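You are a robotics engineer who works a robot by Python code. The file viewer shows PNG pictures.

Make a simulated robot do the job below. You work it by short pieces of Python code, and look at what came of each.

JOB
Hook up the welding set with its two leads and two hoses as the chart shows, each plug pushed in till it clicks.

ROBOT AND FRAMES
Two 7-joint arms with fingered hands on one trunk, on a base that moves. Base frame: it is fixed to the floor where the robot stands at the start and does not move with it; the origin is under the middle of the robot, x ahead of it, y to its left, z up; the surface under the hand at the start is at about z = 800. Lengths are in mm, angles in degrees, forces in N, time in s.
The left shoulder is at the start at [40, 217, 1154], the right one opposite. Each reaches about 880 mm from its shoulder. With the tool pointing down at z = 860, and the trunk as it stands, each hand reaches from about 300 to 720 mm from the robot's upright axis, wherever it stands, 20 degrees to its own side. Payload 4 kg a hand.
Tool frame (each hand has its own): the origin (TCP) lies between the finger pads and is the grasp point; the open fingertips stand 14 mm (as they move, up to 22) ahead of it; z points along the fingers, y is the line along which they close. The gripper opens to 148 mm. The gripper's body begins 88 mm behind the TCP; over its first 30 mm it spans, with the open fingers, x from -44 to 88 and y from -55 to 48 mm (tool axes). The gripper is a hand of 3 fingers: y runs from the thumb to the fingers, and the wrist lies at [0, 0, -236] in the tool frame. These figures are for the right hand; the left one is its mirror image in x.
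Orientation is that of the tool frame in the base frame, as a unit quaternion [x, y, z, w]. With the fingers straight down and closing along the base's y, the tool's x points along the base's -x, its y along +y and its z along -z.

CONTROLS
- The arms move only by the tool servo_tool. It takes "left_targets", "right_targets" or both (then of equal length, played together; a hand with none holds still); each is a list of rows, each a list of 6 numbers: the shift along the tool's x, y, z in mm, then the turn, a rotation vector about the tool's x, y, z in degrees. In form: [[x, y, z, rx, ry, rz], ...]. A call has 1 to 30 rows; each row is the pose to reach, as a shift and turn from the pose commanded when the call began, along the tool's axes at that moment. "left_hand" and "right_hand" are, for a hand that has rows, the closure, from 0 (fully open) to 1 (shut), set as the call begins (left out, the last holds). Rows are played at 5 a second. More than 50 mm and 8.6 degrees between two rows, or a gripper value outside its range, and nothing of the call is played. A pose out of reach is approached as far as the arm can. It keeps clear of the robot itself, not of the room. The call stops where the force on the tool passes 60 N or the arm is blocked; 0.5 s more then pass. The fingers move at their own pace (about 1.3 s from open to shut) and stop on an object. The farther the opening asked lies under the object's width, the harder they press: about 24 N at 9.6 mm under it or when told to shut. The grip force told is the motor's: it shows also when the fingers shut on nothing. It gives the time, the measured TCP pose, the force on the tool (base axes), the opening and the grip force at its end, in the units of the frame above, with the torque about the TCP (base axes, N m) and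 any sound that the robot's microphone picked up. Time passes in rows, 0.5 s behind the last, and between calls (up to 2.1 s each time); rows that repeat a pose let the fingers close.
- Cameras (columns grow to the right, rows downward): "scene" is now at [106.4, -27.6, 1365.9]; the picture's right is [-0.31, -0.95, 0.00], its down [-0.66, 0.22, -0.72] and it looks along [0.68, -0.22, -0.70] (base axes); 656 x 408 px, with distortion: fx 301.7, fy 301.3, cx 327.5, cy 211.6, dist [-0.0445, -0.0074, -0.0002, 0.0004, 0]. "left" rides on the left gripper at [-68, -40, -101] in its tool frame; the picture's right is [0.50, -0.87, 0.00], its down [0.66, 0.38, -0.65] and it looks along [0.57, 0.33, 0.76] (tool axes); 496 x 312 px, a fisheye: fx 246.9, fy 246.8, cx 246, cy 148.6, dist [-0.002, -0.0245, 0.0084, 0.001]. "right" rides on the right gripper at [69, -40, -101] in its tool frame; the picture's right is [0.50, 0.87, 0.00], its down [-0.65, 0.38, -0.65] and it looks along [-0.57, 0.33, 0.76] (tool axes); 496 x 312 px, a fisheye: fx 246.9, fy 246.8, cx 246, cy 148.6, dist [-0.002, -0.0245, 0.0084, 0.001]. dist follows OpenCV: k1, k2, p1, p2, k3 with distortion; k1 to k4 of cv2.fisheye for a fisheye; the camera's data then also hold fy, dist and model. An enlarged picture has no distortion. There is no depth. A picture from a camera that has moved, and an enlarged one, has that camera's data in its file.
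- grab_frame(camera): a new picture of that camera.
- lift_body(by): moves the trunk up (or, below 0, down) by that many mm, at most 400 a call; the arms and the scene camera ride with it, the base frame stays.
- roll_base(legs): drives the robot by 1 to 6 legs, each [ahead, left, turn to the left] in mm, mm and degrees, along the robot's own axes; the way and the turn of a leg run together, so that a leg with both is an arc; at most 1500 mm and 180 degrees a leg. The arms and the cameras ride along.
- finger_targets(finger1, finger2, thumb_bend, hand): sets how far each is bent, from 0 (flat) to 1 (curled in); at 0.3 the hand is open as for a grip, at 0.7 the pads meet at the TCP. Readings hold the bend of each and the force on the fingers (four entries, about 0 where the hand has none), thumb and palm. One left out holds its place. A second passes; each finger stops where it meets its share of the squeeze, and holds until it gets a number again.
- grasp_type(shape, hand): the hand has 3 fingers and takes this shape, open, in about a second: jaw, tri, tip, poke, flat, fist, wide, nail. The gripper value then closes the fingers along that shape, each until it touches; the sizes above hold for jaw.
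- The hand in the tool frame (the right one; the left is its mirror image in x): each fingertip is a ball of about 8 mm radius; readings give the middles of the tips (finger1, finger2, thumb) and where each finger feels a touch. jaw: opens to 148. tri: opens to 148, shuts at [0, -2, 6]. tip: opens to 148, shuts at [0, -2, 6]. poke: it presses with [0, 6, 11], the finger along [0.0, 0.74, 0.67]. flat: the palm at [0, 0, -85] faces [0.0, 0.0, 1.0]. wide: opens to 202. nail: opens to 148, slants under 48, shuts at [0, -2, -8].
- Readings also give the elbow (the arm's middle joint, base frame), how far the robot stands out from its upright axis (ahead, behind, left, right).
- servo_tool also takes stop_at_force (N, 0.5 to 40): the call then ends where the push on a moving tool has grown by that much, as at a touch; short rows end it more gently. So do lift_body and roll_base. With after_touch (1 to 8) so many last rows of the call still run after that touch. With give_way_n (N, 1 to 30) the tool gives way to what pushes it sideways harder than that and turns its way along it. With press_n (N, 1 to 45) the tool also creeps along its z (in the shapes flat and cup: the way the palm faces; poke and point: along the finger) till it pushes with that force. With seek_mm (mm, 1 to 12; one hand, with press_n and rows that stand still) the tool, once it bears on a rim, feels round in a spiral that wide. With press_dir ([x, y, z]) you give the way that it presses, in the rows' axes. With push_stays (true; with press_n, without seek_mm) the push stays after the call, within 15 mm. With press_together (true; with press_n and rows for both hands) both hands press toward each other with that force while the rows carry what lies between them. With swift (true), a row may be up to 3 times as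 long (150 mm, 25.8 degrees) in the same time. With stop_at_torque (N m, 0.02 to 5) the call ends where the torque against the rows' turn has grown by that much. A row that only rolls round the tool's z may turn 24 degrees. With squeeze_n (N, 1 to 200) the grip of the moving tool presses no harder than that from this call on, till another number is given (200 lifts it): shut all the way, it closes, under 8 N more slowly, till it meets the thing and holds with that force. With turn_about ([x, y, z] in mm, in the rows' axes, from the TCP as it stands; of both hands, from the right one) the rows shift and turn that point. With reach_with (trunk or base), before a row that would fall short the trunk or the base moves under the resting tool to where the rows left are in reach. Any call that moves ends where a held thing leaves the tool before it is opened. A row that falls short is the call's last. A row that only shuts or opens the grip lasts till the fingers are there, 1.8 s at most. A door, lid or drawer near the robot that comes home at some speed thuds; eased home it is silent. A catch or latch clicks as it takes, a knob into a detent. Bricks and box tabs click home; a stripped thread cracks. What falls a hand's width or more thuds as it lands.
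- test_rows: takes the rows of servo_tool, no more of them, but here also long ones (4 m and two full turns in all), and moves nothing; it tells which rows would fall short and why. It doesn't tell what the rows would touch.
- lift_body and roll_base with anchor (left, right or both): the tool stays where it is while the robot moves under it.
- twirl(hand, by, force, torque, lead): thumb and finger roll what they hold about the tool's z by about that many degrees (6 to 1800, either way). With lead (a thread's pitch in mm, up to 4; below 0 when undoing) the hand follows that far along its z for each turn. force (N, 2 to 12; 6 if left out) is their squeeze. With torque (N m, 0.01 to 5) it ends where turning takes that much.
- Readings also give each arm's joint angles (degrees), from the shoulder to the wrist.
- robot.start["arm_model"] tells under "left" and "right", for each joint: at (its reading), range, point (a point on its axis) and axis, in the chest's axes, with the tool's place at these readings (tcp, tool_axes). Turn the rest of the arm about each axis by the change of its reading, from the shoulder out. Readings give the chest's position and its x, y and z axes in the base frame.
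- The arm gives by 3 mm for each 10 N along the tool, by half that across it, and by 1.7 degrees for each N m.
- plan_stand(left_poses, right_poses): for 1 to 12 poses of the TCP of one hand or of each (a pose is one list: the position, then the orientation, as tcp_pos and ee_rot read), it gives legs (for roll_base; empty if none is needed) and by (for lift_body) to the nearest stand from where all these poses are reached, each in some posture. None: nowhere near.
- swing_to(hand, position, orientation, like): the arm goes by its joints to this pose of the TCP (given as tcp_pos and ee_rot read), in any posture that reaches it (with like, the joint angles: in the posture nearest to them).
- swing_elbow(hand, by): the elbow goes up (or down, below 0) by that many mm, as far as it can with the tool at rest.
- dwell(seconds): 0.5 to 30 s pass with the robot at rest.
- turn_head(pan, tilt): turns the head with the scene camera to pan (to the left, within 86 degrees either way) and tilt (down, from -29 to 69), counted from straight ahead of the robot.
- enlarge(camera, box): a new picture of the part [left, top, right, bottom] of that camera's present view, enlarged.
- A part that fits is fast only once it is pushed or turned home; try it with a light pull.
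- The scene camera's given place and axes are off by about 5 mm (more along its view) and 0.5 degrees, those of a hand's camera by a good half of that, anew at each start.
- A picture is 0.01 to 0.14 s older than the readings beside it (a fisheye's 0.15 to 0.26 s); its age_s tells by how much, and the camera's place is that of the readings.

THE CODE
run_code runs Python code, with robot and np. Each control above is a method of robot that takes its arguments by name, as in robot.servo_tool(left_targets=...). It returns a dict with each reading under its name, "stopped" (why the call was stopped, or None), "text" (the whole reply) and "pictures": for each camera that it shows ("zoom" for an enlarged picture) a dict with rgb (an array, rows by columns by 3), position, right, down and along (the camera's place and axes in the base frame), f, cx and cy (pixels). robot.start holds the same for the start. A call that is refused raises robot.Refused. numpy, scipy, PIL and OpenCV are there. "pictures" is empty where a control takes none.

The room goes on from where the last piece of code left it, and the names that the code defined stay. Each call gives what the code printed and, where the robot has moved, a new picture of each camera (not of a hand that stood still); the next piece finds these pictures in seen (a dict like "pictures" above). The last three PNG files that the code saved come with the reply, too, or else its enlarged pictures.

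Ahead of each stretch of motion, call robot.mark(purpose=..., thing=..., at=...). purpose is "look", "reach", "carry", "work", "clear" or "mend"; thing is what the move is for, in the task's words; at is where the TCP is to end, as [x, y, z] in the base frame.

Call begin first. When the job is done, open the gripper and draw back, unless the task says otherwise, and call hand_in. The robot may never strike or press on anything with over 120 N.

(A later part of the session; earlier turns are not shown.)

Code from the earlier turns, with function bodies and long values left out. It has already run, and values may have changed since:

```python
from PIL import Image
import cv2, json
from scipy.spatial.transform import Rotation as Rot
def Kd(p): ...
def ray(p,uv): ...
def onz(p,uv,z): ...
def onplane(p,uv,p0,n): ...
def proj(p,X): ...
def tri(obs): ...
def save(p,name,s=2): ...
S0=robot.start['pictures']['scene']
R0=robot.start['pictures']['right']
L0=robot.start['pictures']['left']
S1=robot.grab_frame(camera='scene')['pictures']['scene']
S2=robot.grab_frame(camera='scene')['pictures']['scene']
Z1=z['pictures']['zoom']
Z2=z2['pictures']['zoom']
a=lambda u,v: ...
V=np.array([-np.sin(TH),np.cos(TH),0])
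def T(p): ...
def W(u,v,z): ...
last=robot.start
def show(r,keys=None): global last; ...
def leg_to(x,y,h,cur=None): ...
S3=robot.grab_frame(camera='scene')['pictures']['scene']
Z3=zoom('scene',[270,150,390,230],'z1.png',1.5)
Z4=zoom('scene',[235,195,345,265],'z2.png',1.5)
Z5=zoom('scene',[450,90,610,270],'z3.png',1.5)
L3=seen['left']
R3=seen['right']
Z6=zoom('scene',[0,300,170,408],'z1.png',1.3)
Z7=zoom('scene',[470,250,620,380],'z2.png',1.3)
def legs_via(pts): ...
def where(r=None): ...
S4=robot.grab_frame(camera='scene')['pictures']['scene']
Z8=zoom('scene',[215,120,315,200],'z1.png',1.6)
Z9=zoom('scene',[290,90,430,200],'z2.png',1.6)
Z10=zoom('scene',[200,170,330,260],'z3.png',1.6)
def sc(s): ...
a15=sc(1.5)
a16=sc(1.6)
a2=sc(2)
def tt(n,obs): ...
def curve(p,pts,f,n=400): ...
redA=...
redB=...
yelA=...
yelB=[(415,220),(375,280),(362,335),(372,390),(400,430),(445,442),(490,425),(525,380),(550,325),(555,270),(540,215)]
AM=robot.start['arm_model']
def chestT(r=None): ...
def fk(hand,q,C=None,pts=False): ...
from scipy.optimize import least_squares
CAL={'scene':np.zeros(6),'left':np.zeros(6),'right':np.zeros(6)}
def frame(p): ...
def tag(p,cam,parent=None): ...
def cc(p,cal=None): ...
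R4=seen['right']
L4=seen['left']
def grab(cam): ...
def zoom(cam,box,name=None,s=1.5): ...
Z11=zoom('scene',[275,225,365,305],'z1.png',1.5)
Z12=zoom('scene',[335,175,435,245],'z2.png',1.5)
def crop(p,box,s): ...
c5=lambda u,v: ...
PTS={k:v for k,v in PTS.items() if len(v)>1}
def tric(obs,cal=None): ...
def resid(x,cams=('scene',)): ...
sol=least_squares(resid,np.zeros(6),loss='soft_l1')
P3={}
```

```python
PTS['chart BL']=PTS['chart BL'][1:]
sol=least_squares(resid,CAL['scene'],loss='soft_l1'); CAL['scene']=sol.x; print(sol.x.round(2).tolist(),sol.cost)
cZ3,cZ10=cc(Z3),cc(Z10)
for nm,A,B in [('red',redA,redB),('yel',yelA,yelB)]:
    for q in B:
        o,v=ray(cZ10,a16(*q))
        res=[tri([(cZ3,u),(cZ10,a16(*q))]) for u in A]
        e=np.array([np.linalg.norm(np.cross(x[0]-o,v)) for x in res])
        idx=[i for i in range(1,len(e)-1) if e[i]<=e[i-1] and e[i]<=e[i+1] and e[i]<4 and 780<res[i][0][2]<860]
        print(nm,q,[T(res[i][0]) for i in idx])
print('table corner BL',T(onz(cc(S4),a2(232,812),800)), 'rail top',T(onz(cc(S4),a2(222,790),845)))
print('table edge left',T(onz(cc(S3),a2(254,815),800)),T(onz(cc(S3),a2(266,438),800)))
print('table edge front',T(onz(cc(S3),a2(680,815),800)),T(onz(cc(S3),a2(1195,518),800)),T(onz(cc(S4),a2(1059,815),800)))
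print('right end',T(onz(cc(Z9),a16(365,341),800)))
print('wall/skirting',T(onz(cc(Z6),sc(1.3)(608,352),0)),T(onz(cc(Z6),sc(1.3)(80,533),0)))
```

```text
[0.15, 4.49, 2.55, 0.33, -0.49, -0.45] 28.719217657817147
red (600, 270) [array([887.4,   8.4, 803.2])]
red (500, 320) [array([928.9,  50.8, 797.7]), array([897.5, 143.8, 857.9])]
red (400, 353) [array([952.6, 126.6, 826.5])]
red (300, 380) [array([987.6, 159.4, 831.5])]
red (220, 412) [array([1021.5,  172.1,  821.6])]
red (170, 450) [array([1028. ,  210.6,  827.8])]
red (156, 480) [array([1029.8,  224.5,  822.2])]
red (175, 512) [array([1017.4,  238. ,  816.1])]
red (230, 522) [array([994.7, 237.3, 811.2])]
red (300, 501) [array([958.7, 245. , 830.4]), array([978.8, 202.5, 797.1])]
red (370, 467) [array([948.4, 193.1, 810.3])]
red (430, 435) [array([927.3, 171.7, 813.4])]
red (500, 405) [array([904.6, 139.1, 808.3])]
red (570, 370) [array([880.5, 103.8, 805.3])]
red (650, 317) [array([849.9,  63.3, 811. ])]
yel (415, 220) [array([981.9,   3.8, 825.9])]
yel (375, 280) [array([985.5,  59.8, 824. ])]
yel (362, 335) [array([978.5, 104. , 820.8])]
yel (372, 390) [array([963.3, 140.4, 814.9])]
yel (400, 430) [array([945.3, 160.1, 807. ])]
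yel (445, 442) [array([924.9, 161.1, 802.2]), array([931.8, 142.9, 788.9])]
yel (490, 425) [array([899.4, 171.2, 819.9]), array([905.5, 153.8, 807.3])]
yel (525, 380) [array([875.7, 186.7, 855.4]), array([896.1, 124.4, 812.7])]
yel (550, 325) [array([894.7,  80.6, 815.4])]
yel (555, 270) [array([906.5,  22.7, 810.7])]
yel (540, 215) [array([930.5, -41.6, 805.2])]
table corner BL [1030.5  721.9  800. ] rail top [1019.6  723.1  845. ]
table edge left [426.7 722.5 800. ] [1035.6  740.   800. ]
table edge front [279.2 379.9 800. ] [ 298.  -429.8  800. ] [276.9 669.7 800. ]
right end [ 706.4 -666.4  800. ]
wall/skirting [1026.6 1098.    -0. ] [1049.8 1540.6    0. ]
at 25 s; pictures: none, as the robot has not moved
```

```python
from scipy.spatial.transform import Slerp
def pose(hand,r=None):
    r=r or last; return np.array(r[hand+'_tcp_pos'],float),Rot.from_quat(r[hand+'_ee_rot'])
def Raxes(z,x=None,y=None):
    z=np.array(z,float); z/=np.linalg.norm(z)
    if x is not None:
        x=np.array(x,float); x=x-z*(x@z); x/=np.linalg.norm(x); y=np.cross(z,x)
    else:
        y=np.array(y,float); y=y-z*(y@z); y/=np.linalg.norm(y); x=np.cross(y,z)
    return Rot.from_matrix(np.array([x,y,z]).T)
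def dense(p0,R0_,wps,blend=40):
    P=[np.array(p0,float)]+[np.array(w[0],float) for w in wps]; Rs=[R0_]
    for w in wps: Rs.append(w[1] if w[1] is not None else Rs[-1])
    seg=[max(np.linalg.norm(P[i+1]-P[i]),np.degrees((Rs[i].inv()*Rs[i+1]).magnitude())*50/8.6,1e-3) for i in range(len(wps))]
    s=np.r_[0,np.cumsum(seg)]; n=max(int(s[-1]/1.0),10); ss=np.linspace(0,s[-1],n)
    X=np.stack([np.interp(ss,s,[p[k] for p in P]) for k in range(3)],1)
    Q=Slerp(s,Rot.concatenate(Rs))(ss).as_quat()
    for i in range(1,n):
        if Q[i]@Q[i-1]<0: Q[i]*=-1
    if len(wps)>1 and blend>0:
        def sm(A):
            B=A.copy(); w=int(blend)
            for i in range(n):
                k=min(w,i,n-1-i); B[i]=A[i-k:i+k+1].mean(0)
            return B
        X=sm(X);Q=sm(Q)
    return X,Rot.from_quat(Q)
def timed(X,RR,step=40,N=None):
    d=np.maximum(np.linalg.norm(np.diff(X,axis=0),axis=1),np.degrees((RR[:-1].inv()*RR[1:]).magnitude())*min(step,48)/8.0)
    s=np.r_[0,np.cumsum(d)]+np.arange(len(X))*1e-9
    def prof(N):
        w=np.minimum(np.minimum(np.arange(1,N+1)/2.,np.arange(N,0,-1)/2.5),1); return w/w.sum()
    if N is None:
        N=1
        while prof(N).max()*s[-1]>step: N+=1
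    t=np.minimum(np.cumsum(prof(N))*s[-1],s[-1])
    return np.stack([np.interp(t,s,X[:,k]) for k in range(3)],1),Slerp(s,RR)(t)
def rows_of(p0,R0_,X,RR):
    return np.c_[R0_.inv().apply(X-p0),np.degrees((R0_.inv()*RR).as_rotvec())].round(2).tolist()
def plan(hand,wps,step=40,blend=40,N=None,start=None):
    p0,R0_=start or pose(hand); X,RR=timed(*dense(p0,R0_,wps,blend),step=step,N=N); return X,RR
def mv(left=None,right=None,step=40,blend=40,test=False,hold=0,quiet=False,**kw):
    D={h:w for h,w in (('left',left),('right',right)) if w is not None}
    N=max(len(plan(h,w,step,blend)[0]) for h,w in D.items())
    PL={h:plan(h,w,step,blend,N) for h,w in D.items()}
    if test:
        idx=np.unique(np.linspace(0,N-1,min(N,30)).round().astype(int))
        r=robot.test_rows(**{h+'_targets':rows_of(*pose(h),PL[h][0][idx],PL[h][1][idx]) for h in D}); print(N,'rows;',r['text']); return r
    i=0; base={h:pose(h) for h in D}
    while i<N:
        j=min(N,i+30-hold)
        A={h+'_targets':rows_of(*base[h],PL[h][0][i:j],PL[h][1][i:j]) for h in D}
        if j==N and hold:
            for k in A: A[k]=A[k]+[A[k][-1]]*hold
        r=robot.servo_tool(**A,**kw)
        if quiet: globals()['last']=r
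        else: show(r)
        if r['stopped']: break
        base={h:pose(h) for h in D}; i=j
    for h in D:
        p,Rr=pose(h); print(h,'at',T(p),'err',T(p-PL[h][0][-1]),'deg %.1f'%np.degrees((Rr.inv()*PL[h][1][-1]).magnitude()),'elbow',T(last[h+'_elbow']),'q',last[h+'_joint angles'])
    return r
def ik(hand,p,Rr,q0,C,iters=60):
    q=np.array(q0,float); rg=np.array(AM[hand]['range'])
    for it in range(iters):
        M=fk(hand,q,C); e=np.r_[p-M[:3,3],300*(Rr*Rot.from_matrix(M[:3,:3]).inv()).as_rotvec()]
        if np.linalg.norm(e)<0.5: break
        J=np.zeros((6,7))
        for k in range(7):
            dq=q.copy();dq[k]+=0.1;M2=fk(hand,dq,C); J[:,k]=np.r_[M2[:3,3]-M[:3,3],300*Rot.from_matrix(M2[:3,:3]@M[:3,:3].T).as_rotvec()]/0.1
        d=J.T@np.linalg.solve(J@J.T+0.3*np.eye(6),e); d*=min(1,8/np.abs(d).max()); q=np.clip(q+d,rg[:,0]+1,rg[:,1]-1)
    return q,np.linalg.norm(e)
def chest_at(u,v,h,z):
    M=np.eye(4); M[:3,:3]=Rot.from_euler('z',h-17.5,degrees=True).as_matrix(); M[:3,3]=W(u,v,z)+M[:3,:3]@[6,0,0]; return M
def simpath(hand,q0,C,wps,every=4):
    M=fk(hand,q0,C); X,RR=plan(hand,wps,start=(M[:3,3],Rot.from_matrix(M[:3,:3]))); q=np.array(q0,float)
    for i in range(len(X)):
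        q,e=ik(hand,X[i],RR[i],q,C)
        if i%every==0 or i==len(X)-1:
            M,P=fk(hand,q,C,True); print(i,'tcp',T(X[i]).round(),'err %.0f'%e,'q',q.round(),'elb',T(P[3]).round(),'wr',T(P[5]).round())
    return q
Rred=Raxes(W(0.17,-0.12,-1),x=W(0.68,0.73,0))
C=chest_at(660,990,-135,1153-120)
q=simpath('left',last['left_joint angles'],C,[(W(930,240,930),Rred),(W(960,207,812),Rred),(W(880,330,1100),Rred),(W(760,560,1350),Rred),(W(330,560,830),Rred)])
```

```text
0 tcp [ 423.  608. 1120.] err 0 q [133.  22. -97.  84. -99. 131. -74.] elb [ 682.  548. 1272.] wr [ 423.  610. 1355.]
4 tcp [ 546.  519. 1074.] err 0 q [ 136.   43. -106.  100. -104.  132.  -82.] elb [ 805.  502. 1235.] wr [ 537.  527. 1309.]
8 tcp [ 669.  430. 1028.] err 0 q [ 145.   61. -122.  104. -117.  135. -102.] elb [ 914.  501. 1189.] wr [ 650.  444. 1262.]
12 tcp [792. 340. 982.] err 0 q [ 158.   74. -141.   95. -134.  138. -127.] elb [ 982.  516. 1137.] wr [ 763.  361. 1215.]
16 tcp [914. 251. 933.] err 0 q [ 158.   81. -146.   74. -144.  130. -149.] elb [1002.  518. 1095.] wr [ 876.  278. 1165.]
20 tcp [946. 229. 864.] err 0 q [ 147.   84. -144.   69. -137.  115. -145.] elb [1005.  516. 1067.] wr [ 906.  257. 1095.]
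24 tcp [ 906.  290. 1006.] err 0 q [ 169.   79. -146.   79. -161.  155. -164.] elb [1007.  527. 1116.] wr [ 867.  317. 1236.]
28 tcp [ 862.  364. 1137.] err 67 q [ 169.   60. -146.   80. -154.  163. -170.] elb [ 961.  545. 1220.] wr [ 779.  373. 1345.]
32 tcp [ 809.  465. 1247.] err 139 q [ 169.   41. -146.   80. -133.  163. -167.] elb [ 890.  591. 1311.] wr [ 671.  460. 1424.]
36 tcp [ 740.  560. 1325.] err 200 q [ 169.   21. -146.   73. -116.  163. -171.] elb [ 804.  662. 1370.] wr [ 569.  560. 1481.]
40 tcp [ 638.  560. 1203.] err 0 q [ 164.   37. -123.   92. -114.  162. -116.] elb [ 857.  597. 1325.] wr [ 599.  588. 1434.]
44 tcp [ 537.  560. 1081.] err 0 q [ 132.   36.  -96.  102. -115.  148.  -81.] elb [ 755.  506. 1240.] wr [ 498.  588. 1311.]
48 tcp [436. 560. 958.] err 0 q [ 111.   26.  -92.   98. -122.  135.  -66.] elb [ 656.  487. 1157.] wr [ 397.  588. 1189.]
52 tcp [340. 560. 842.] err 0 q [  97.   13.  -95.   80. -129.  124.  -65.] elb [ 570.  513. 1077.] wr [ 301.  588. 1073.]
53 tcp [330. 560. 830.] err 0 q [  96.   12.  -95.   78. -129.  123.  -65.] elb [ 561.  519. 1069.] wr [ 291.  588. 1061.]
at 25 s; pictures: none, as the robot has not moved
```

```python
import time
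def fkJ(hand,q,C):
    m=AM[hand]; Rm=C[:3,:3].copy(); t=C[:3,3].copy(); P=[];A=[]
    for i in range(7):
        ax=AX[hand][i]; p=PP[hand][i]; P.append(Rm@p+t); A.append(Rm@ax)
        th=np.radians(q[i]-m['at'][i]); K=KK[hand][i]; Ri=np.eye(3)+np.sin(th)*K+(1-np.cos(th))*K@K
        t=t+Rm@(p-Ri@p); Rm=Rm@Ri
    return Rm@np.array(m['tcp'])+t, Rm@TA[hand], np.array(P), np.array(A)
AX={h:[np.array(x)/np.linalg.norm(x) for x in AM[h]['axis']] for h in AM}
PP={h:[np.array(x) for x in AM[h]['point']] for h in AM}
KK={h:[np.array([[0,-x[2],x[1]],[x[2],0,-x[0]],[-x[1],x[0],0]]) for x in AX[h]] for h in AM}
TA={h:Rot.from_matrix(np.array(AM[h]['tool_axes']).T).as_matrix() for h in AM}
def ik(hand,p,Rr,q0,C,iters=80,center=0.0):
    q=np.array(q0,float); rg=np.array(AM[hand]['range']); Rt=Rr.as_matrix()
    for it in range(iters):
        x,Rm,P,A=fkJ(hand,q,C); e=np.r_[p-x,300*cv2.Rodrigues(Rt@Rm.T)[0][:,0]]
        if np.linalg.norm(e)<0.5 and (center==0 or it>3): break
        J=np.r_[np.cross(A,x-P).T,300*A.T]*np.pi/180
        Ji=J.T@np.linalg.inv(J@J.T+0.1*np.eye(6)); d=Ji@e
        if center:
            g=np.maximum(0,30-(q-rg[:,0]))-np.maximum(0,30-(rg[:,1]-q)); d+=(np.eye(7)-Ji@J)@g*center
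        d*=min(1,10/max(np.abs(d).max(),1e-9)); q=np.clip(q+d,rg[:,0]+1,rg[:,1]-1)
    return q,np.linalg.norm(e)
def margin(hand,q):
    rg=np.array(AM[hand]['range']); return np.minimum(q-rg[:,0],rg[:,1]-q).min()
def postures(hand,p,Rr,C,n=60,seed=0):
    rs=np.random.RandomState(seed); rg=np.array(AM[hand]['range']); out=[]
    for i in range(n):
        q,e=ik(hand,p,Rr,rs.uniform(rg[:,0]*.7,rg[:,1]*.8),C)
        if e<1: out.append(q)
    return out
def simpath(hand,q0,C,wps,every=4,center=0.1,step=40):
    M=fk(hand,q0,C); X,RR=plan(hand,wps,start=(M[:3,3],Rot.from_matrix(M[:3,:3])),step=step); q=np.array(q0,float)
    for i in range(len(X)):
        q,e=ik(hand,X[i],RR[i],q,C,center=center)
        if every and (i%every==0 or i==len(X)-1):
            M,P=fk(hand,q,C,True); print(i,'tcp',T(X[i]).round(),'err %.0f'%e,'q',q.round(),'elb',T(P[3]).round(),'wr',T(P[5]).round())
    return q
Rred=Raxes(W(0.15,-0.2,-1),x=W(0.68,0.73,0))
for st in [(600,985,-115,1153),(600,985,-115,1090),(600,985,-135,1153),(660,985,-150,1153)]:
    print(st); C=chest_at(*st)
    q=simpath('left',last['left_joint angles'],C,[(W(930,240,930),Rred),(W(960,207,812),Rred)],every=8)
    qs=[q for q in postures('left',W(960,207,812),Rred,C) if q[4]<0 and q[5]>0]
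    qs.sort(key=lambda q:q[2])
    for q in qs[::max(1,len(qs)//4)]: print('     ',q.round(),T(fkJ('left',q,C)[2][3]).round())
```

```text
(600, 985, -115, 1153)
0 tcp [ 504.  540. 1235.] err 0 q [133.  22. -98.  83. -99. 130. -75.] elb [ 769.  575. 1389.] wr [ 503.  543. 1471.]
8 tcp [ 729.  381. 1074.] err 0 q [ 126.   53. -115.   96. -115.  116. -101.] elb [ 944.  555. 1284.] wr [ 709.  406. 1307.]
16 tcp [939. 230. 894.] err 0 q [  99.   60. -116.   57. -113.   83. -134.] elb [ 969.  543. 1174.] wr [ 905.  276. 1123.]
19 tcp [960. 207. 812.] err 0 q [  84.   53. -111.   36. -102.   73. -143.] elb [ 926.  522. 1117.] wr [ 926.  253. 1041.]
      [  91.   50. -137.   36.  -78.   65. -143.] [ 913.  515. 1137.]
      [  87.   52. -122.   36.  -92.   69. -143.] [ 922.  519. 1126.]
      [  83.   53. -110.   36. -103.   73. -143.] [ 926.  522. 1116.]
      [  69.   52.  -66.   36. -139.   88. -150.] [ 929.  530. 1077.]
      [  65.   51.  -52.   36. -151.   92. -154.] [ 925.  531. 1064.]
      [  64.   50.  -48.   36. -154.   93. -155.] [ 923.  532. 1061.]
(600, 985, -115, 1090)
0 tcp [ 504.  540. 1174.] err 0 q [133.  22. -98.  83. -99. 130. -75.] elb [ 768.  576. 1327.] wr [ 504.  543. 1410.]
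8 tcp [ 731.  380. 1044.] err 0 q [ 130.   51. -116.   92. -114.  119. -105.] elb [ 939.  561. 1240.] wr [ 711.  405. 1278.]
16 tcp [940. 229. 891.] err 0 q [ 107.   60. -117.   57. -116.   92. -139.] elb [ 970.  546. 1138.] wr [ 906.  275. 1120.]
19 tcp [960. 207. 812.] err 0 q [  93.   56. -113.   42. -108.   81. -144.] elb [ 942.  527. 1091.] wr [ 926.  253. 1041.]
      [ 102.   52. -141.   42.  -83.   71. -143.] [ 927.  521. 1118.]
      [  97.   54. -126.   42.  -97.   76. -143.] [ 936.  525. 1104.]
      [  76.   56.  -71.   42. -141.   96. -152.] [ 945.  531. 1047.]
      [  71.   54.  -55.   42. -153.  102. -156.] [ 941.  532. 1031.]
(600, 985, -135, 1153)
0 tcp [ 363.  605. 1237.] err 0 q [133.  22. -97.  84. -98. 130. -73.] elb [ 622.  542. 1390.] wr [ 363.  607. 1473.]
8 tcp [ 601.  452. 1108.] err 0 q [ 139.   65. -115.  115. -116.  130.  -90.] elb [ 859.  486. 1282.] wr [ 587.  472. 1343.]
16 tcp [839. 299. 979.] err 0 q [ 137.   96. -121.   97. -154.  132. -139.] elb [ 983.  543. 1132.] wr [ 810.  337. 1210.]
23 tcp [960. 207. 812.] err 0 q [ 108.   86. -138.   57. -102.   67. -134.] elb [ 947.  511. 1146.] wr [ 926.  253. 1041.]
      [ 113.   86. -144.   57. -101.   66. -134.] [ 946.  510. 1148.]
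      [  74.   87.  -99.   57. -108.   70. -135.] [ 951.  514. 1136.]
      [  18.   86.  -37.   57. -116.   76. -137.] [ 955.  519. 1119.]
      [   9.   84.  -24.   57. -121.   78. -139.] [ 956.  521. 1111.]
      [ -53.   97.   15.   57.  -92.   61. -134.] [ 938.  504. 1162.]
(660, 985, -150, 1153)
0 tcp [ 335.  681. 1238.] err 0 q [133.  22. -97.  85. -98. 130. -72.] elb [ 568.  551. 1391.] wr [ 336.  683. 1474.]
8 tcp [ 571.  506. 1116.] err 0 q [ 144.   69. -113.  124. -115.  138.  -82.] elb [ 813.  438. 1271.] wr [ 560.  526. 1350.]
16 tcp [808. 331. 993.] err 0 q [  87.  112.  -75.  112. -141.  128. -124.] elb [1003.  529. 1167.] wr [ 781.  368. 1225.]
24 tcp [960. 207. 812.] err 0 q [ 106.  110. -119.   68. -126.   80. -133.] elb [ 988.  516. 1111.] wr [ 926.  253. 1041.]
      [ 143.  119. -121.   68. -163.  107. -154.] [ 968.  528. 1021.]
      [  78.  106. -109.   68. -106.   65. -126.] [ 975.  501. 1159.]
      [  44.  104.  -92.   68.  -86.   52. -124.] [ 951.  484. 1195.]
      [ -14.  108.  -65.   68.  -38.   33. -140.] [ 883.  451. 1233.]
      [ -19.  108.  -63.   68.  -32.   32. -144.] [ 875.  448. 1234.]
      [ -59.   67.   58.   68. -138.   90. -139.] [ 987.  523. 1079.]
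      [ 165.   72.  116.   68.  -37.   33. -141.] [ 881.  450. 1233.]
at 25 s; pictures: none, as the robot has not moved
```

```python
robot.mark(purpose='reach',thing='red water hose',at=list(W(960,207,812)))
r=robot.roll_base(legs=legs_via([(570,982,-130)])); show(r); print(where())
r=robot.turn_head(pan=42,tilt=36); show(r)
mv(left=[(W(700,420,1060),Rred),(W(944,228,905),Rred)],test=True)
simpath('left',last['left_joint angles'],chestT(),[(W(700,420,1060),Rred),(W(944,228,905),Rred),(W(960,207,812),Rred)],every=3)
S5=grab('scene'); save(S5,'s5.png',2)
```

```text
{'time_s': 28.1, 'stopped': None, 'robot x, y, heading': [839.5, 769.0, -147.7], 'left_tcp_pos': [508.0, 461.7, 1243.4], 'left_contact_force': [-0.1, -0.6, 0.0], 'left_grip_width': 147.8, 'right_tcp_pos': [318.2, 756.8, 1143.3], 'right_contact_force': [-0.6, -0.5, -0.3], 'right_grip_width': 147.7}
(array([569.4, 985.9]), -130.2)
{'time_s': 29.5, 'stopped': None, 'robot x, y, heading': [839.5, 769.0, -147.7], 'left_tcp_pos': [508.0, 461.4, 1243.3], 'left_contact_force': [0.3, 0.0, 1.0], 'left_grip_width': 147.8, 'right_tcp_pos': [318.1, 756.5, 1143.1], 'right_contact_force': [0.9, -0.2, -0.1], 'right_grip_width': 147.7}
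21 rows; every row is in reach
left fingertips at the last pose, as now bent (base frame): [[928.0, -137.0, 911.0], [1052.0, -68.0, 904.0], [931.0, 2.0, 878.0]]
0 tcp [ 365.  588. 1237.] err 0 q [133.  23. -97.  85. -98. 130. -73.] elb [ 627.  544. 1391.] wr [ 364.  591. 1472.]
3 tcp [ 458.  542. 1187.] err 0 q [ 134.   39. -100.  103. -102.  129.  -73.] elb [ 716.  510. 1361.] wr [ 448.  556. 1422.]
6 tcp [ 552.  495. 1138.] err 0 q [ 136.   54. -108.  115. -110.  129.  -80.] elb [ 806.  502. 1322.] wr [ 531.  521. 1372.]
9 tcp [ 645.  448. 1089.] err 0 q [ 142.   69. -120.  121. -123.  132.  -94.] elb [ 889.  517. 1270.] wr [ 616.  486. 1320.]
12 tcp [ 733.  394. 1039.] err 0 q [ 145.   84. -127.  118. -143.  139. -116.] elb [ 949.  541. 1196.] wr [ 699.  440. 1268.]
15 tcp [814. 330. 987.] err 0 q [ 138.   93. -124.  104. -150.  130. -131.] elb [ 975.  564. 1148.] wr [ 780.  376. 1216.]
18 tcp [895. 266. 936.] err 0 q [ 130.   93. -126.   83. -140.  108. -138.] elb [ 977.  566. 1144.] wr [ 861.  312. 1165.]
21 tcp [952. 217. 856.] err 0 q [ 110.   84. -131.   58. -109.   76. -139.] elb [ 941.  532. 1157.] wr [ 918.  263. 1085.]
23 tcp [960. 207. 812.] err 0 q [  93.   79. -126.   48.  -94.   65. -142.] elb [ 916.  513. 1142.] wr [ 926.  253. 1041.]
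at 30 s; pictures: scene, right, left, s5.png
```

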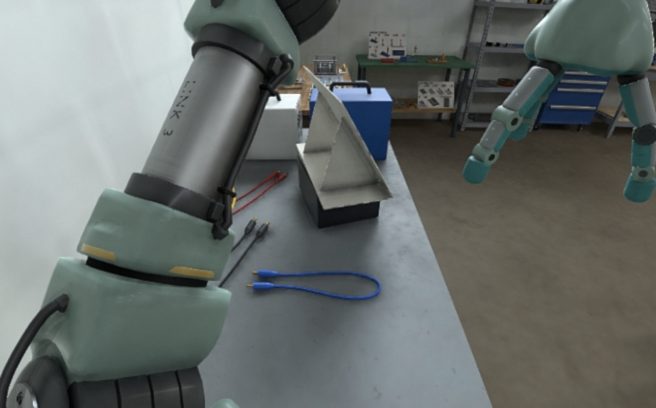

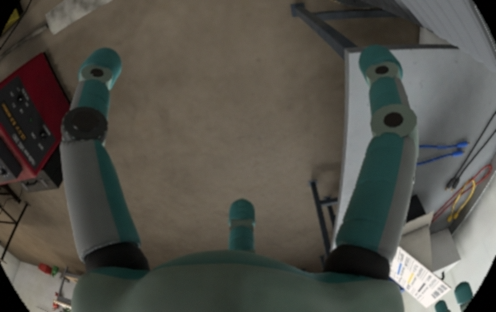

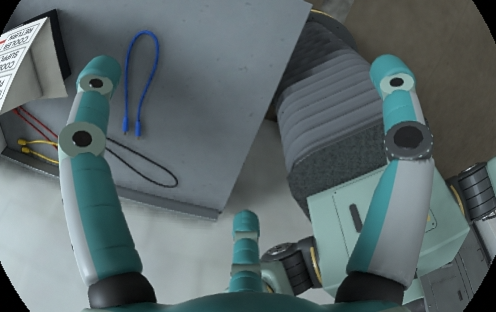

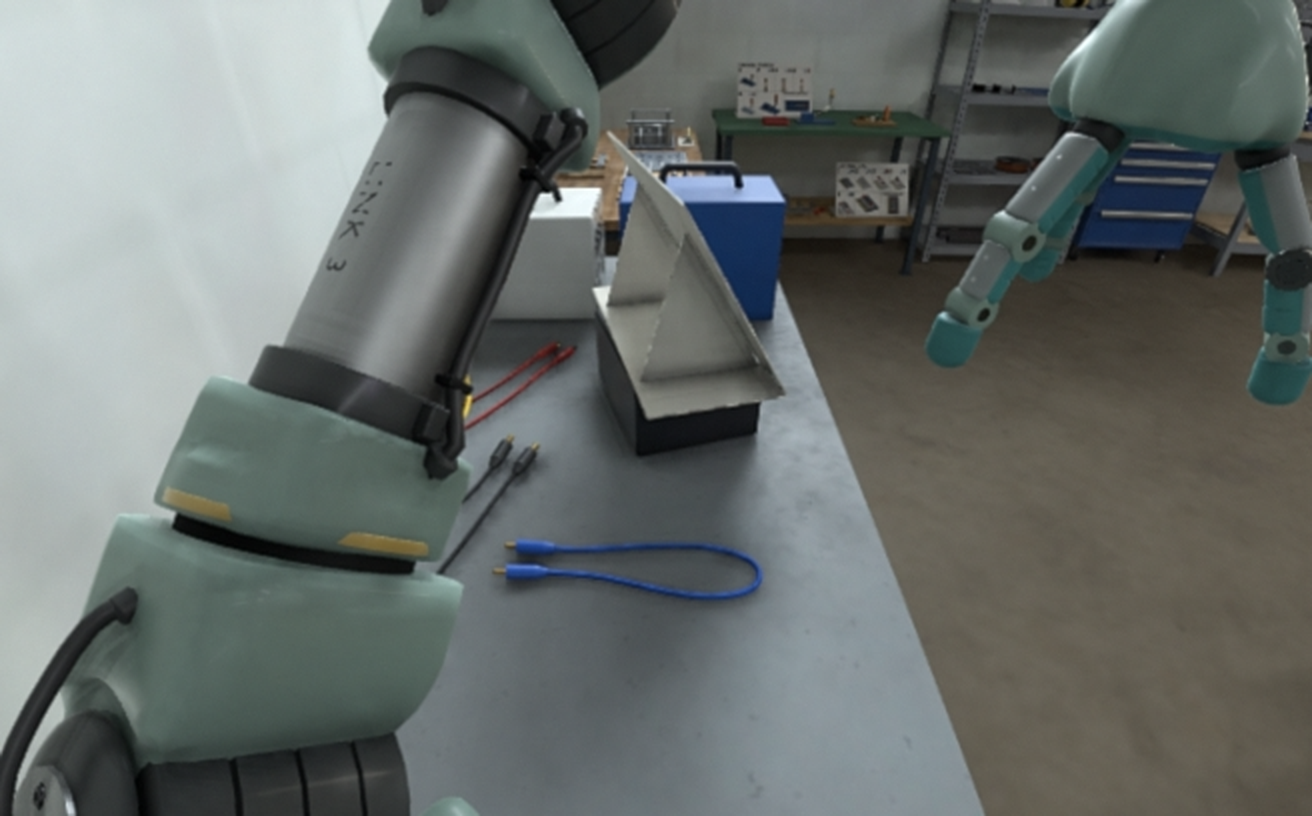

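```python
L5=tag(seen['left'],'left'); R5=tag(seen['right'],'right')
wp=[(W(640,410,1040),Rred),(W(800,262,935),Rred),(W(946,226,895),Rred)]
simpath('left',last['left_joint angles'],chestT(),wp,every=3)
robot.mark(purpose='reach',thing='red water hose',at=list(W(960,207,812)))
r=mv(left=wp,left_hand=0.6,step=38)
print(r['left_fingertips'],r['left_bend'],r['stands out'])
L6=grab('left'); save(L6,'l6.png',2.5); S6=grab('scene')
```

```text
0 tcp [ 364.  587. 1235.] err 0 q [133.  23. -97.  85. -99. 130. -73.] elb [ 626.  544. 1390.] wr [ 362.  590. 1471.]
3 tcp [ 447.  534. 1176.] err 0 q [ 132.   37. -101.  102. -103.  127.  -73.] elb [ 706.  506. 1355.] wr [ 435.  549. 1411.]
6 tcp [ 531.  480. 1117.] err 0 q [ 132.   51. -109.  113. -111.  125.  -78.] elb [ 786.  493. 1315.] wr [ 509.  509. 1350.]
9 tcp [ 614.  426. 1058.] err 0 q [ 134.   65. -119.  118. -123.  124.  -88.] elb [ 860.  500. 1268.] wr [ 583.  468. 1288.]
12 tcp [ 693.  361. 1005.] err 0 q [ 132.   77. -124.  112. -134.  121. -103.] elb [ 915.  517. 1214.] wr [ 659.  407. 1234.]
15 tcp [769. 290. 955.] err 0 q [ 124.   83. -123.   96. -135.  109. -116.] elb [ 937.  529. 1181.] wr [ 735.  336. 1184.]
18 tcp [867. 246. 917.] err 0 q [ 117.   87. -121.   79. -131.   98. -130.] elb [ 953.  542. 1162.] wr [ 832.  291. 1145.]
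21 tcp [946. 226. 895.] err 0 q [ 112.   88. -120.   64. -123.   89. -141.] elb [ 957.  546. 1156.] wr [ 912.  272. 1124.]
{'time_s': 35.3, 'stopped': None, 'robot x, y, heading': [839.5, 769.0, -147.7], 'left_tcp_pos': [971.3, -69.5, 895.6], 'left_contact_force': [0.4, -0.4, 0.0], 'left_grip_width': 58.3, 'right_tcp_pos': [318.2, 756.5, 1143.1], 'right_contact_force': [-0.3, -0.8, -0.2], 'right_grip_width': 147.7}
   > left joints allow a turn about the tool's z of: [30.0, -310.0]
left at [947.2 225.8 895.6] err [ 1.2 -0.2  0.6] deg 0.1 elbow [ 965.7  550.4 1149.6] q [115.8, 89.3, -122.5, 65.1, -124.7, 89.7, -141.7]
[[-31.7, 18.2, 5.5], [30.9, 18.0, 5.7], [0.0, -37.5, 6.2]] [0.54, 0.54, 0.54] [530.0, 276.0, 816.0, 538.0]
at 35 s; pictures: scene, left, l6.png
```

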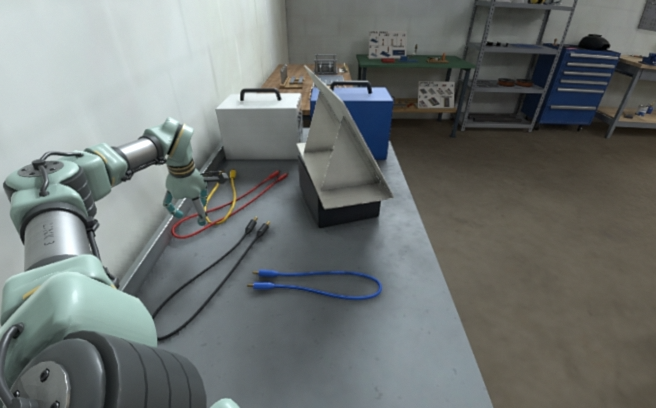

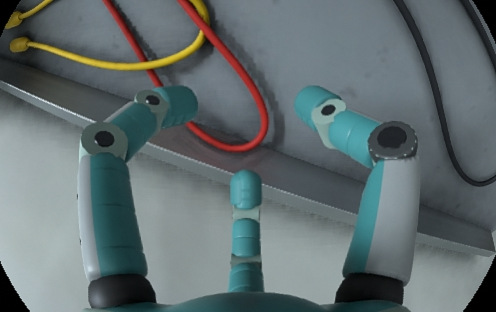

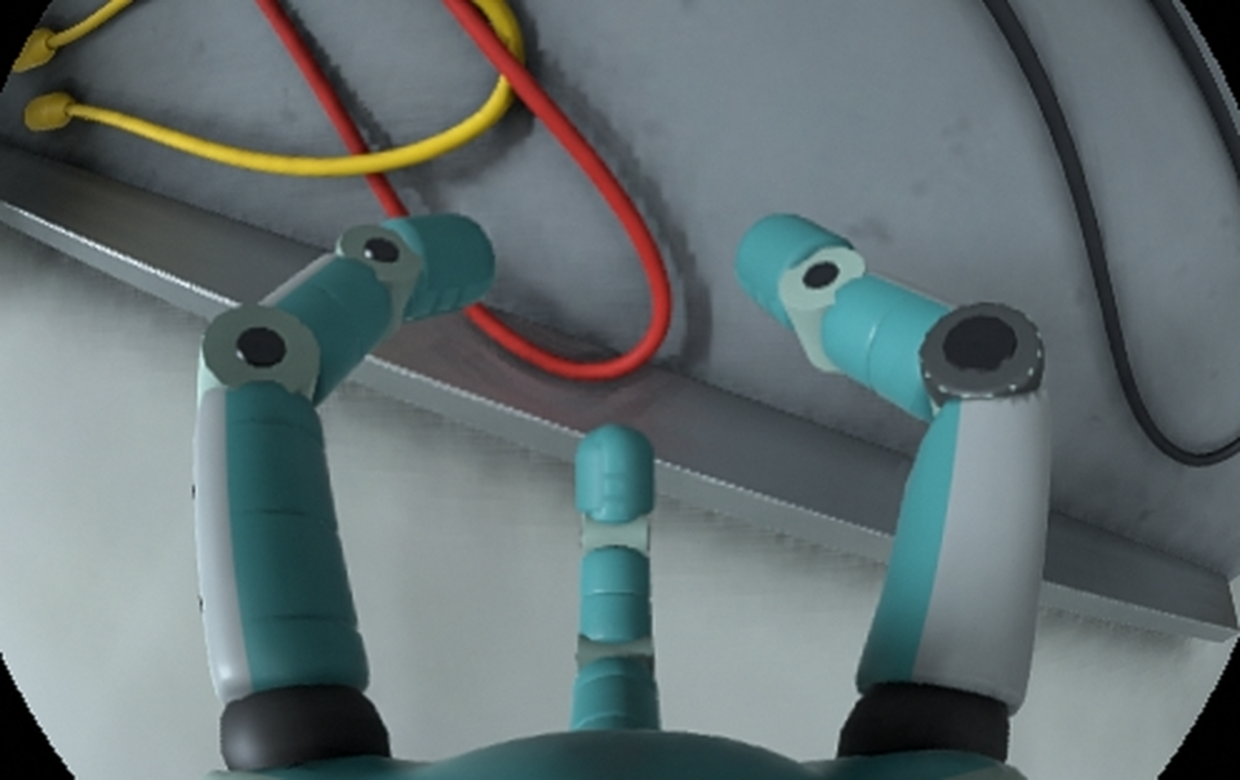

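```python
Z13=zoom('scene',[150,160,270,250],'z1.png',1.6)
a25=sc(2.5)
def tips(hand,r=None):
    r=r or last; p,Rr=pose(hand,r); return p+Rr.apply(np.array(r[hand+'_fingertips']))
print((proj(L6,tips('left'))+.5)*2.5-.5, (proj(cc(Z13),tips('left'))+.5)*1.6-.5)
redL=curve(L6,[(455,0),(500,58),(560,125),(610,185),(648,250),(662,310),(648,352),(600,372),(540,360),(480,315)],a25)
for q in [(500,405),(430,435),(370,467),(300,501),(230,522),(175,512),(156,480),(170,450)]:
    o,v=ray(cZ10,a16(*q)); res=[tri([(L6,u),(cZ10,a16(*q))]) for u in redL]
    e=np.array([np.linalg.norm(np.cross(x[0]-o,v)) for x in res])
    idx=[i for i in range(1,len(e)-1) if e[i]<=e[i-1] and e[i]<=e[i+1] and e[i]<4 and 780<res[i][0][2]<860]
    print(q,[T(res[i][0]) for i in idx])
```

```text
[[462.9 252.5]
 [618.7 437.8]
 [780.2 249.4]] [[466.2 320.6]
 [309.4 393.4]
 [462.3 446. ]]
(500, 405) []
(430, 435) [array([934.1, 154.1, 800.6])]
(370, 467) [array([952.7, 182.7, 802.5])]
(300, 501) [array([973.5, 213.8, 805.9])]
(230, 522) [array([996.2, 234.4, 809.1])]
(175, 512) [array([1015.5,  241.6,  818.9])]
(156, 480) [array([1024.5,  234. ,  829.3])]
(170, 450) [array([1019.3,  226.6,  840. ])]
at 35 s; pictures: z1.png
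```

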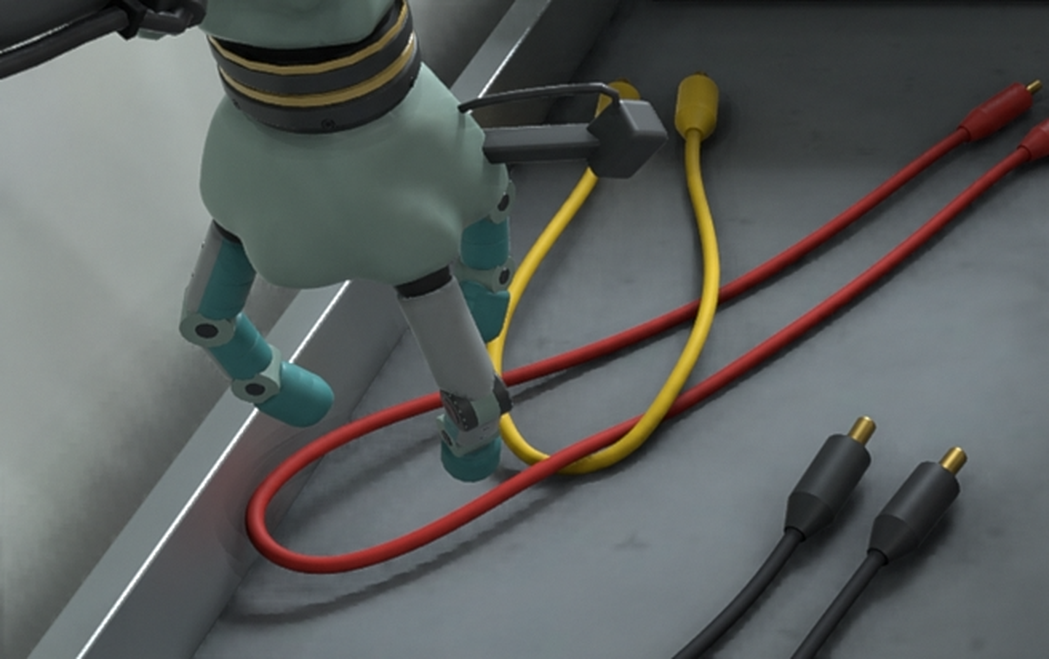

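```python
KNOWN=[]
tp=tips('left')
KNOWN+=[(L6,a25(462,256),tp[0]),(L6,a25(614,458),tp[1]),(L6,a25(773,252),tp[2]),(Z13,a16(308,399),tp[1]),(Z13,a16(471,456),tp[2])]
PTS['yel back1']=[(L6,a25(72,108)),(Z10,a16(450,152)),(Z13,a16(606,152))][:2]
PTS['yel back2']=[(L6,a25(53,42)),(Z10,a16(526,144)),(Z13,a16(694,133))]
PTS['blk tip1'].append((Z13,a16(866,422))); PTS['blk tip2'].append((Z13,a16(959,453)))
PTS['blk back1'].append((Z13,a16(794,532))); PTS['blk back2'].append((Z13,a16(879,553)))
PTS['red back1']=[(Z10,a16(780,150)),(Z13,a16(963,133))]; del PTS['red back1']
PTS['rail end']=[(L6,a25(1236,637)),(S4,a2(204,784)),(S3,a2(268,411))]
def resid(x,cams=('scene',)):
    cal=dict(CAL)
    for i,c in enumerate(cams): cal[c]=x[6*i:6*i+6]
    out=[]; cache={}
    def g(p):
        if id(p) not in cache: cache[id(p)]=cc(p,cal)
        return cache[id(p)]
    for k,obs in PTS.items():
        O=[(g(p),uv) for p,uv in obs]; X,_=tri(O)
        for p,uv in O:
            o,v=ray(p,uv); d=X-o; n=np.linalg.norm(d); out+=list(np.cross(d,v)/np.hypot(0.7,n*0.7/p['f']))
    for p,uv,X in KNOWN:
        o,v=ray(g(p),uv); out+=list(np.cross(X-o,v)/1.2)
    for i,c in enumerate(cams): out+=list(x[6*i:6*i+6]/(np.array([3,3,5,.5,.5,.5])*(1 if c=='scene' else .6)))
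    return np.array(out)
def calib(cams=('scene','left')):
    sol=least_squares(resid,np.concatenate([CAL[c] for c in cams]),loss='soft_l1',args=(cams,),diff_step=None)
    for i,c in enumerate(cams): CAL[c]=sol.x[6*i:6*i+6]; print(c,CAL[c].round(2).tolist())
    print('cost',sol.cost)
calib()
for k in ['yel back1','yel back2','rail end','blk tip1','blue tip1','blue back1','POWER','inv FL bot']:
    X,e=tric(PTS[k]); print(k,T(X),e)
def match(pA,curveA,pB,ptsB,zr=(780,870)):
    A,B=cc(pA),cc(pB)
    for q in ptsB:
        o,v=ray(B,q); res=[tri([(A,u),(B,q)])[0] for u in curveA]
        e=np.array([np.linalg.norm(np.cross(x-o,v)) for x in res])
        print(np.round(q),[T(res[i]) for i in range(1,len(e)-1) if e[i]<=e[i-1] and e[i]<=e[i+1] and e[i]<4 and zr[0]<res[i][2]<zr[1]])
match(L6,redL,Z13,[a16(*q) for q in [(600,440),(550,466),(500,495),(450,523),(400,548),(340,565),(285,558)]])
```

```text
scene [0.27, 0.98, -0.03, 0.28, -0.51, -0.53]
left [2.08, -0.04, -2.17, 0.5, -0.69, 0.11]
cost 40.54581461638652
yel back1 [986.2 -72.7 827.2] [0.0, 0.0]
yel back2 [ 958.2 -115.9  809.7] [0.9, 1.1, 0.1]
rail end [1036.2  722.5  850.6] [0.5, 1.0, 1.0]
blk tip1 [803.  146.9 820.4] [0.2, 0.3, 0.0, 0.3]
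blue tip1 [765.4 406.8 814.6] [0.3, 0.3]
blue back1 [701.6 399.9 810. ] [0.3, 0.3]
POWER [435.4  67.2 862.5] [0.6, 0.6, 1.1, 1.1]
inv FL bot [ 352.9 -298.8  807. ] [0.7, 1.1, 1.4]
[375. 275.] [array([921. , 147.3, 807.8])]
[344. 291.] [array([935.7, 166.6, 808.3])]
[312. 309.] [array([949.4, 187.4, 808.9])]
[281. 327.] [array([963.1, 206.3, 809.2])]
[250. 342.] [array([978.1, 221.3, 808. ])]
[212. 353.] [array([996.2, 235. , 810.3])]
[178. 349.] [array([1013.8,  240.3,  818. ])]
at 35 s; pictures: none, as the robot has not moved
```

```python
Rred=Raxes(W(0.11,-0.15,-1),x=W(0.65,0.76,0)); zt=Rred.apply([0,0,1])
c=W(963,206,809)
mv(left=[(c-zt*35,Rred),(c-zt*3,Rred)],test=True)
r=mv(left=[(c-zt*28,Rred)],left_hand=0.74,step=30)
r=mv(left=[(c-zt*2,Rred)],step=5,stop_at_force=3)
print(r['left_fingertips'],[T(t) for t in tips('left')],r['left_finger forces'])
Z14=zoom('scene',[150,170,260,250],'z1.png',1.5)
```

```text
4 rows; every row is in reach
left fingertips at the last pose, as now bent (base frame): [[962.0, -125.0, 809.0], [1017.0, -91.0, 806.0], [960.0, -61.0, 797.0]]
{'time_s': 36.4, 'stopped': None, 'robot x, y, heading': [839.5, 769.0, -147.7], 'left_tcp_pos': [977.7, -89.1, 835.0], 'left_contact_force': [-0.2, 1.3, -0.7], 'left_grip_width': 38.9, 'right_tcp_pos': [318.3, 756.7, 1143.2], 'right_contact_force': [-0.2, 0.5, -0.7], 'right_grip_width': 147.7}
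   > left joints allow a turn about the tool's z of: [20.0, -310.0]
left at [959.2 209.  835. ] err [-0.7 -1.1 -1.5] deg 0.3 elbow [ 923.5  518.5 1148.9] q [97.6, 80.2, -125.5, 46.1, -96.3, 73.9, -146.1]
{'time_s': 38.1, 'stopped': "stopped in row 6 (left hand): the force on the tool changed by as much as was asked; the commanded pose now lies on the row's line, as far along as the tool got", 'robot x, y, heading': [839.5, 769.0, -147.7], 'left_tcp_pos': [979.4, -90.1, 820.4], 'left_contact_force': [-0.6, -0.6, 0.7], 'left_grip_width': 38.2, 'right_tcp_pos': [317.5, 757.6, 1143.7], 'right_contact_force': [0.2, 0.8, -0.8], 'right_grip_width': 147.7}
   > left joints allow a turn about the tool's z of: [20.0, -320.0]
   > stopped in row 6 (left hand): the force on the tool changed by as much as was asked; the commanded pose now lies on the row's line, as far along as the tool got
left at [961.2 208.6 820.4] err [-1.6  2.3  9.4] deg 0.3 elbow [ 916.9  511.  1141.2] q [92.8, 78.9, -124.7, 43.8, -91.8, 71.1, -146.8]
[[-23.7, 13.9, 6.0], [23.0, 13.2, 5.4], [-0.3, -26.2, 6.0]] [array([956.8, 180.9, 818. ]), array([986.6, 216.8, 816.4]), array([941.9, 224.1, 809.9])] [0.0, 0.0, 0.1, 0.0, 1.2, 0.1]
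at 38 s; pictures: scene, left, z1.png
```

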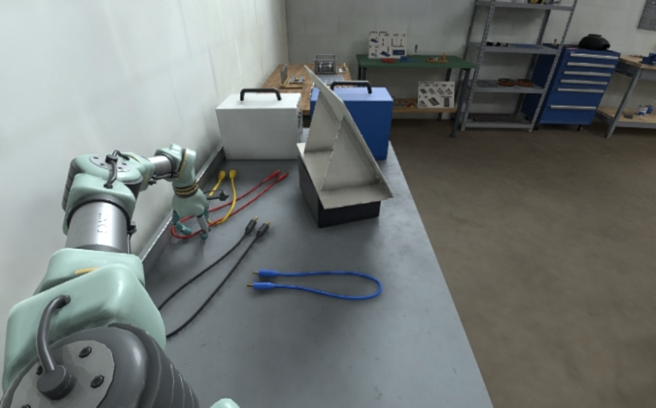

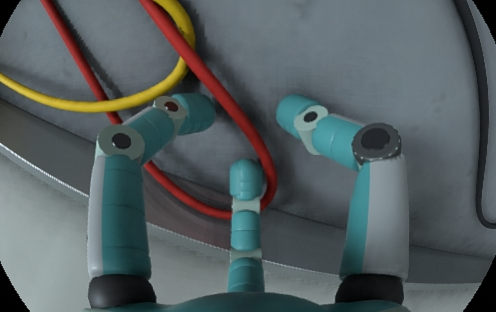

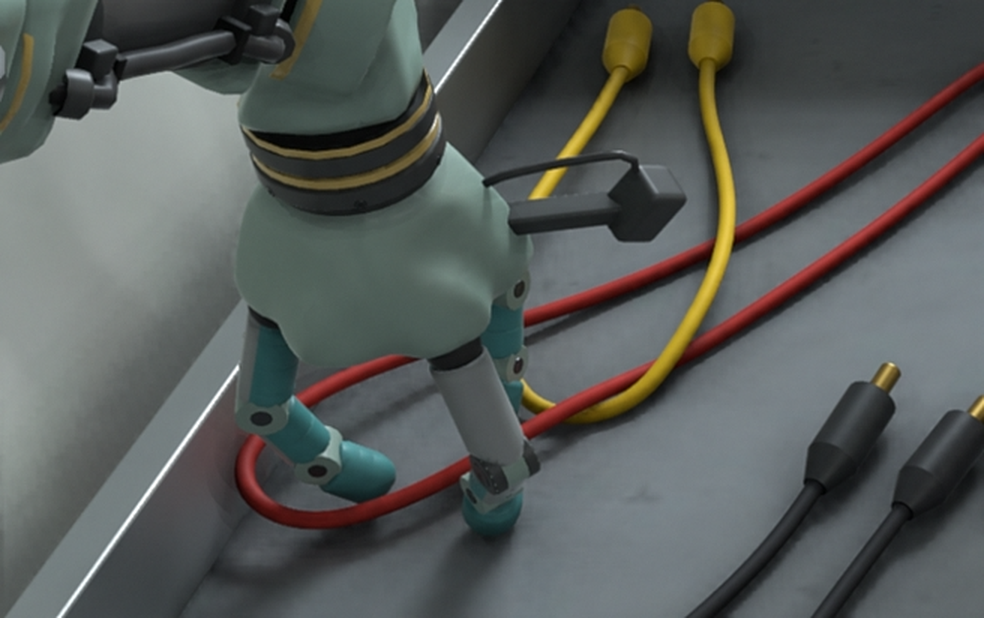

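```python
def grip(hand,val,n=1,shift=(0,0,0),**kw):
    p,Rr=pose(hand); s=Rr.inv().apply(np.array(shift,float))
    rows=[list(s*(i+1)/n)+[0,0,0] for i in range(n)]
    r=robot.servo_tool(**{hand+'_targets':rows,hand+'_hand':val},**kw); show(r); hs(hand); return r
def hs(hand):
    print('  ',hand,'w',last[hand+'_grip_width'],'F',last[hand+'_grip_force'],'bend',last[hand+'_bend'],'ff',last[hand+'_finger forces'],'tips',last[hand+'_fingertips'],'force',T(last[hand+'_contact_force']),'tq',last[hand+'_torque'])
r=grip('left',1.0,n=4,shift=(0,0,-2))
robot.mark(purpose='carry',thing='red water hose',at=list(W(340,560,830)))
r=mv(left=[(W(935,240,880),Rred)],step=20); hs('left')
Z14=zoom('scene',[150,150,300,260],'z1.png',1.5)
```

```text
{'time_s': 40.5, 'stopped': None, 'robot x, y, heading': [839.5, 769.0, -147.7], 'left_tcp_pos': [979.9, -92.0, 819.1], 'left_contact_force': [0.3, 0.6, 0.8], 'left_grip_width': 2.6, 'right_tcp_pos': [317.6, 757.7, 1143.8], 'right_contact_force': [0.1, 0.0, 0.8], 'right_grip_width': 147.7}
   > left joints allow a turn about the tool's z of: [20.0, -320.0]
   left w 2.6 F 24.9 bend [0.71, 0.71, 0.69] ff [0.0, 0.0, 0.0, 0.0, 0.0, 0.0] tips [[-6.2, 4.2, 4.3], [3.5, 4.3, 5.3], [-0.6, -11.2, 5.8]] force [0.1 0.7 0.8] tq [0.0, 0.05, 0.0]
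{'time_s': 42.2, 'stopped': None, 'robot x, y, heading': [839.5, 769.0, -147.7], 'left_tcp_pos': [964.2, -49.6, 876.9], 'left_contact_force': [-0.1, -0.7, -0.1], 'left_grip_width': 1.8, 'right_tcp_pos': [317.6, 757.8, 1143.8], 'right_contact_force': [0.8, -0.2, -0.5], 'right_grip_width': 147.7}
   > left joints allow a turn about the tool's z of: [30.0, -310.0]
left at [934.5 242.6 876.9] err [-0.5  2.6 -3.1] deg 0.3 elbow [ 969.3  551.5 1152.1] q [111.4, 89.7, -120.5, 66.7, -121.2, 89.6, -138.6]
   left w 1.8 F 24.0 bend [0.72, 0.71, 0.69] ff [0.1, 0.1, 0.0, 0.0, 0.1, 0.0] tips [[-4.3, 2.8, 3.4], [3.5, 4.3, 5.3], [-0.1, -8.4, 5.4]] force [ 0.1 -0.7 -0.1] tq [0.01, 0.03, 0.02]
at 42 s; pictures: scene, left, z1.png
```

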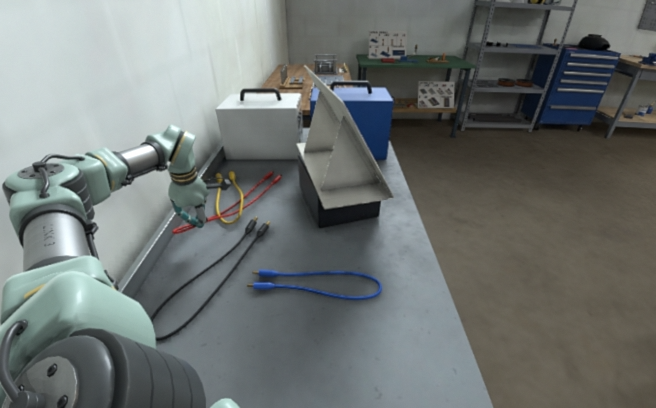

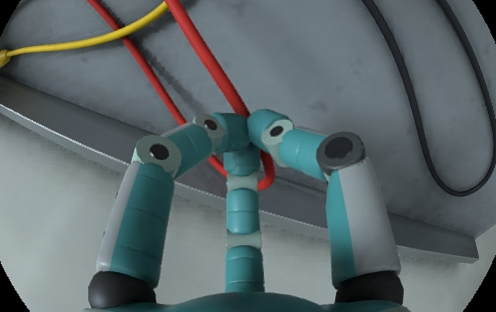

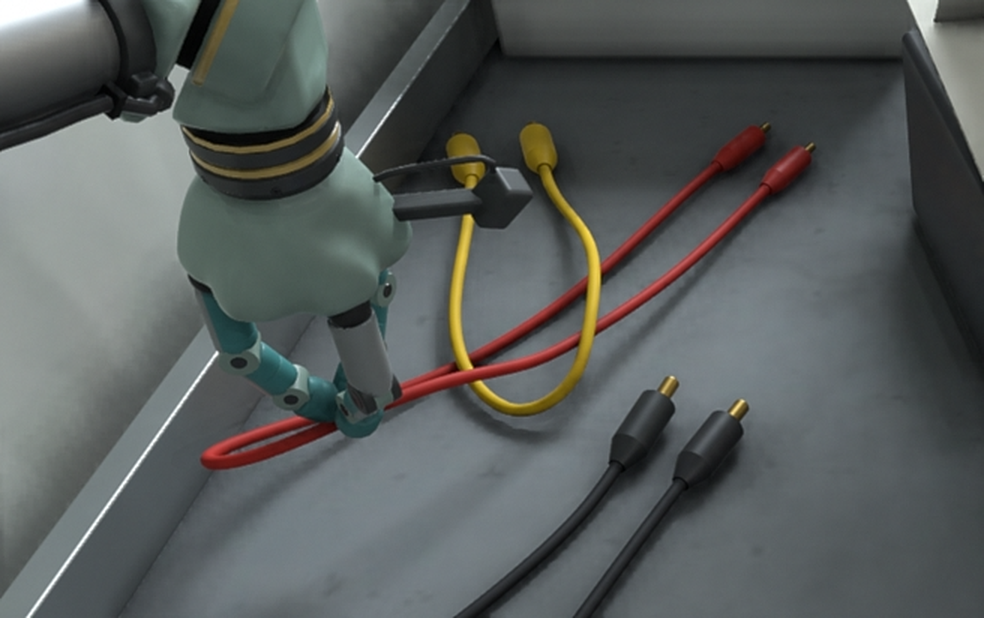

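```python
Rr2=Raxes(W(0.1,-0.1,-1),x=W(0.45,0.89,0))
for wp in ([(W(850,380,910),Rred),(W(740,520,950),Rred)],[(W(850,380,910),Rr2),(W(740,520,950),Rr2)],[(W(800,380,930),Rred),(W(680,500,980),Rred)]):
    simpath('left',last['left_joint angles'],chestT(),wp,every=2); print()
```

```text
0 tcp [927. 261. 884.] err 0 q [ 113.   93. -119.   74. -126.   93. -136.] elb [ 977.  564. 1145.] wr [ 902.  297. 1116.]
2 tcp [884. 327. 898.] err 0 q [ 114.  100. -113.   97. -138.  106. -127.] elb [1005.  600. 1129.] wr [ 859.  362. 1130.]
4 tcp [840. 392. 914.] err 0 q [ 112.  104. -108.  115. -143.  116. -118.] elb [1017.  619. 1124.] wr [ 815.  426. 1145.]
6 tcp [793. 453. 931.] err 0 q [ 111.  103. -105.  131. -143.  124. -106.] elb [1014.  614. 1128.] wr [ 767.  488. 1163.]
8 tcp [750. 508. 947.] err 3 q [ 108.   98. -100.  143. -140.  128.  -91.] elb [ 997.  589. 1144.] wr [ 724.  541. 1178.]
9 tcp [740. 520. 950.] err 19 q [ 106.   96.  -98.  143. -138.  128.  -87.] elb [ 991.  581. 1149.] wr [ 717.  541. 1183.]

0 tcp [927. 261. 884.] err 0 q [ 112.   92. -119.   73. -126.   94. -134.] elb [ 976.  563. 1146.] wr [ 902.  295. 1116.]
2 tcp [884. 327. 898.] err 0 q [ 114.  100. -113.   95. -137.  108. -120.] elb [1002.  596. 1130.] wr [ 860.  355. 1131.]
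4 tcp [840. 392. 914.] err 0 q [ 113.  103. -109.  113. -141.  118. -107.] elb [1013.  613. 1124.] wr [ 817.  415. 1147.]
6 tcp [793. 453. 931.] err 0 q [ 113.  102. -107.  129. -142.  125.  -95.] elb [1012.  610. 1127.] wr [ 769.  476. 1164.]
8 tcp [750. 508. 947.] err 0 q [ 115.   98. -106.  141. -138.  130.  -81.] elb [ 996.  588. 1138.] wr [ 726.  531. 1180.]
9 tcp [740. 520. 950.] err 3 q [ 115.   96. -105.  143. -137.  130.  -76.] elb [ 991.  580. 1143.] wr [ 717.  541. 1184.]

0 tcp [924. 258. 885.] err 0 q [ 112.   92. -119.   73. -126.   93. -136.] elb [ 974.  561. 1147.] wr [ 899.  294. 1117.]
2 tcp [871. 311. 905.] err 0 q [ 114.   97. -114.   94. -136.  106. -126.] elb [ 993.  583. 1137.] wr [ 845.  346. 1136.]
4 tcp [817. 363. 924.] err 0 q [ 114.   98. -111.  110. -141.  115. -116.] elb [ 996.  588. 1136.] wr [ 792.  398. 1156.]
6 tcp [764. 416. 945.] err 0 q [ 115.   95. -108.  124. -141.  123. -105.] elb [ 986.  575. 1144.] wr [ 739.  451. 1177.]
8 tcp [712. 468. 967.] err 0 q [ 117.   88. -107.  135. -137.  128.  -91.] elb [ 960.  547. 1164.] wr [ 686.  503. 1199.]
10 tcp [680. 500. 980.] err 0 q [ 117.   82. -105.  140. -132.  128.  -79.] elb [ 932.  525. 1183.] wr [ 654.  535. 1212.]
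at 42 s; pictures: none, as the robot has not moved
```

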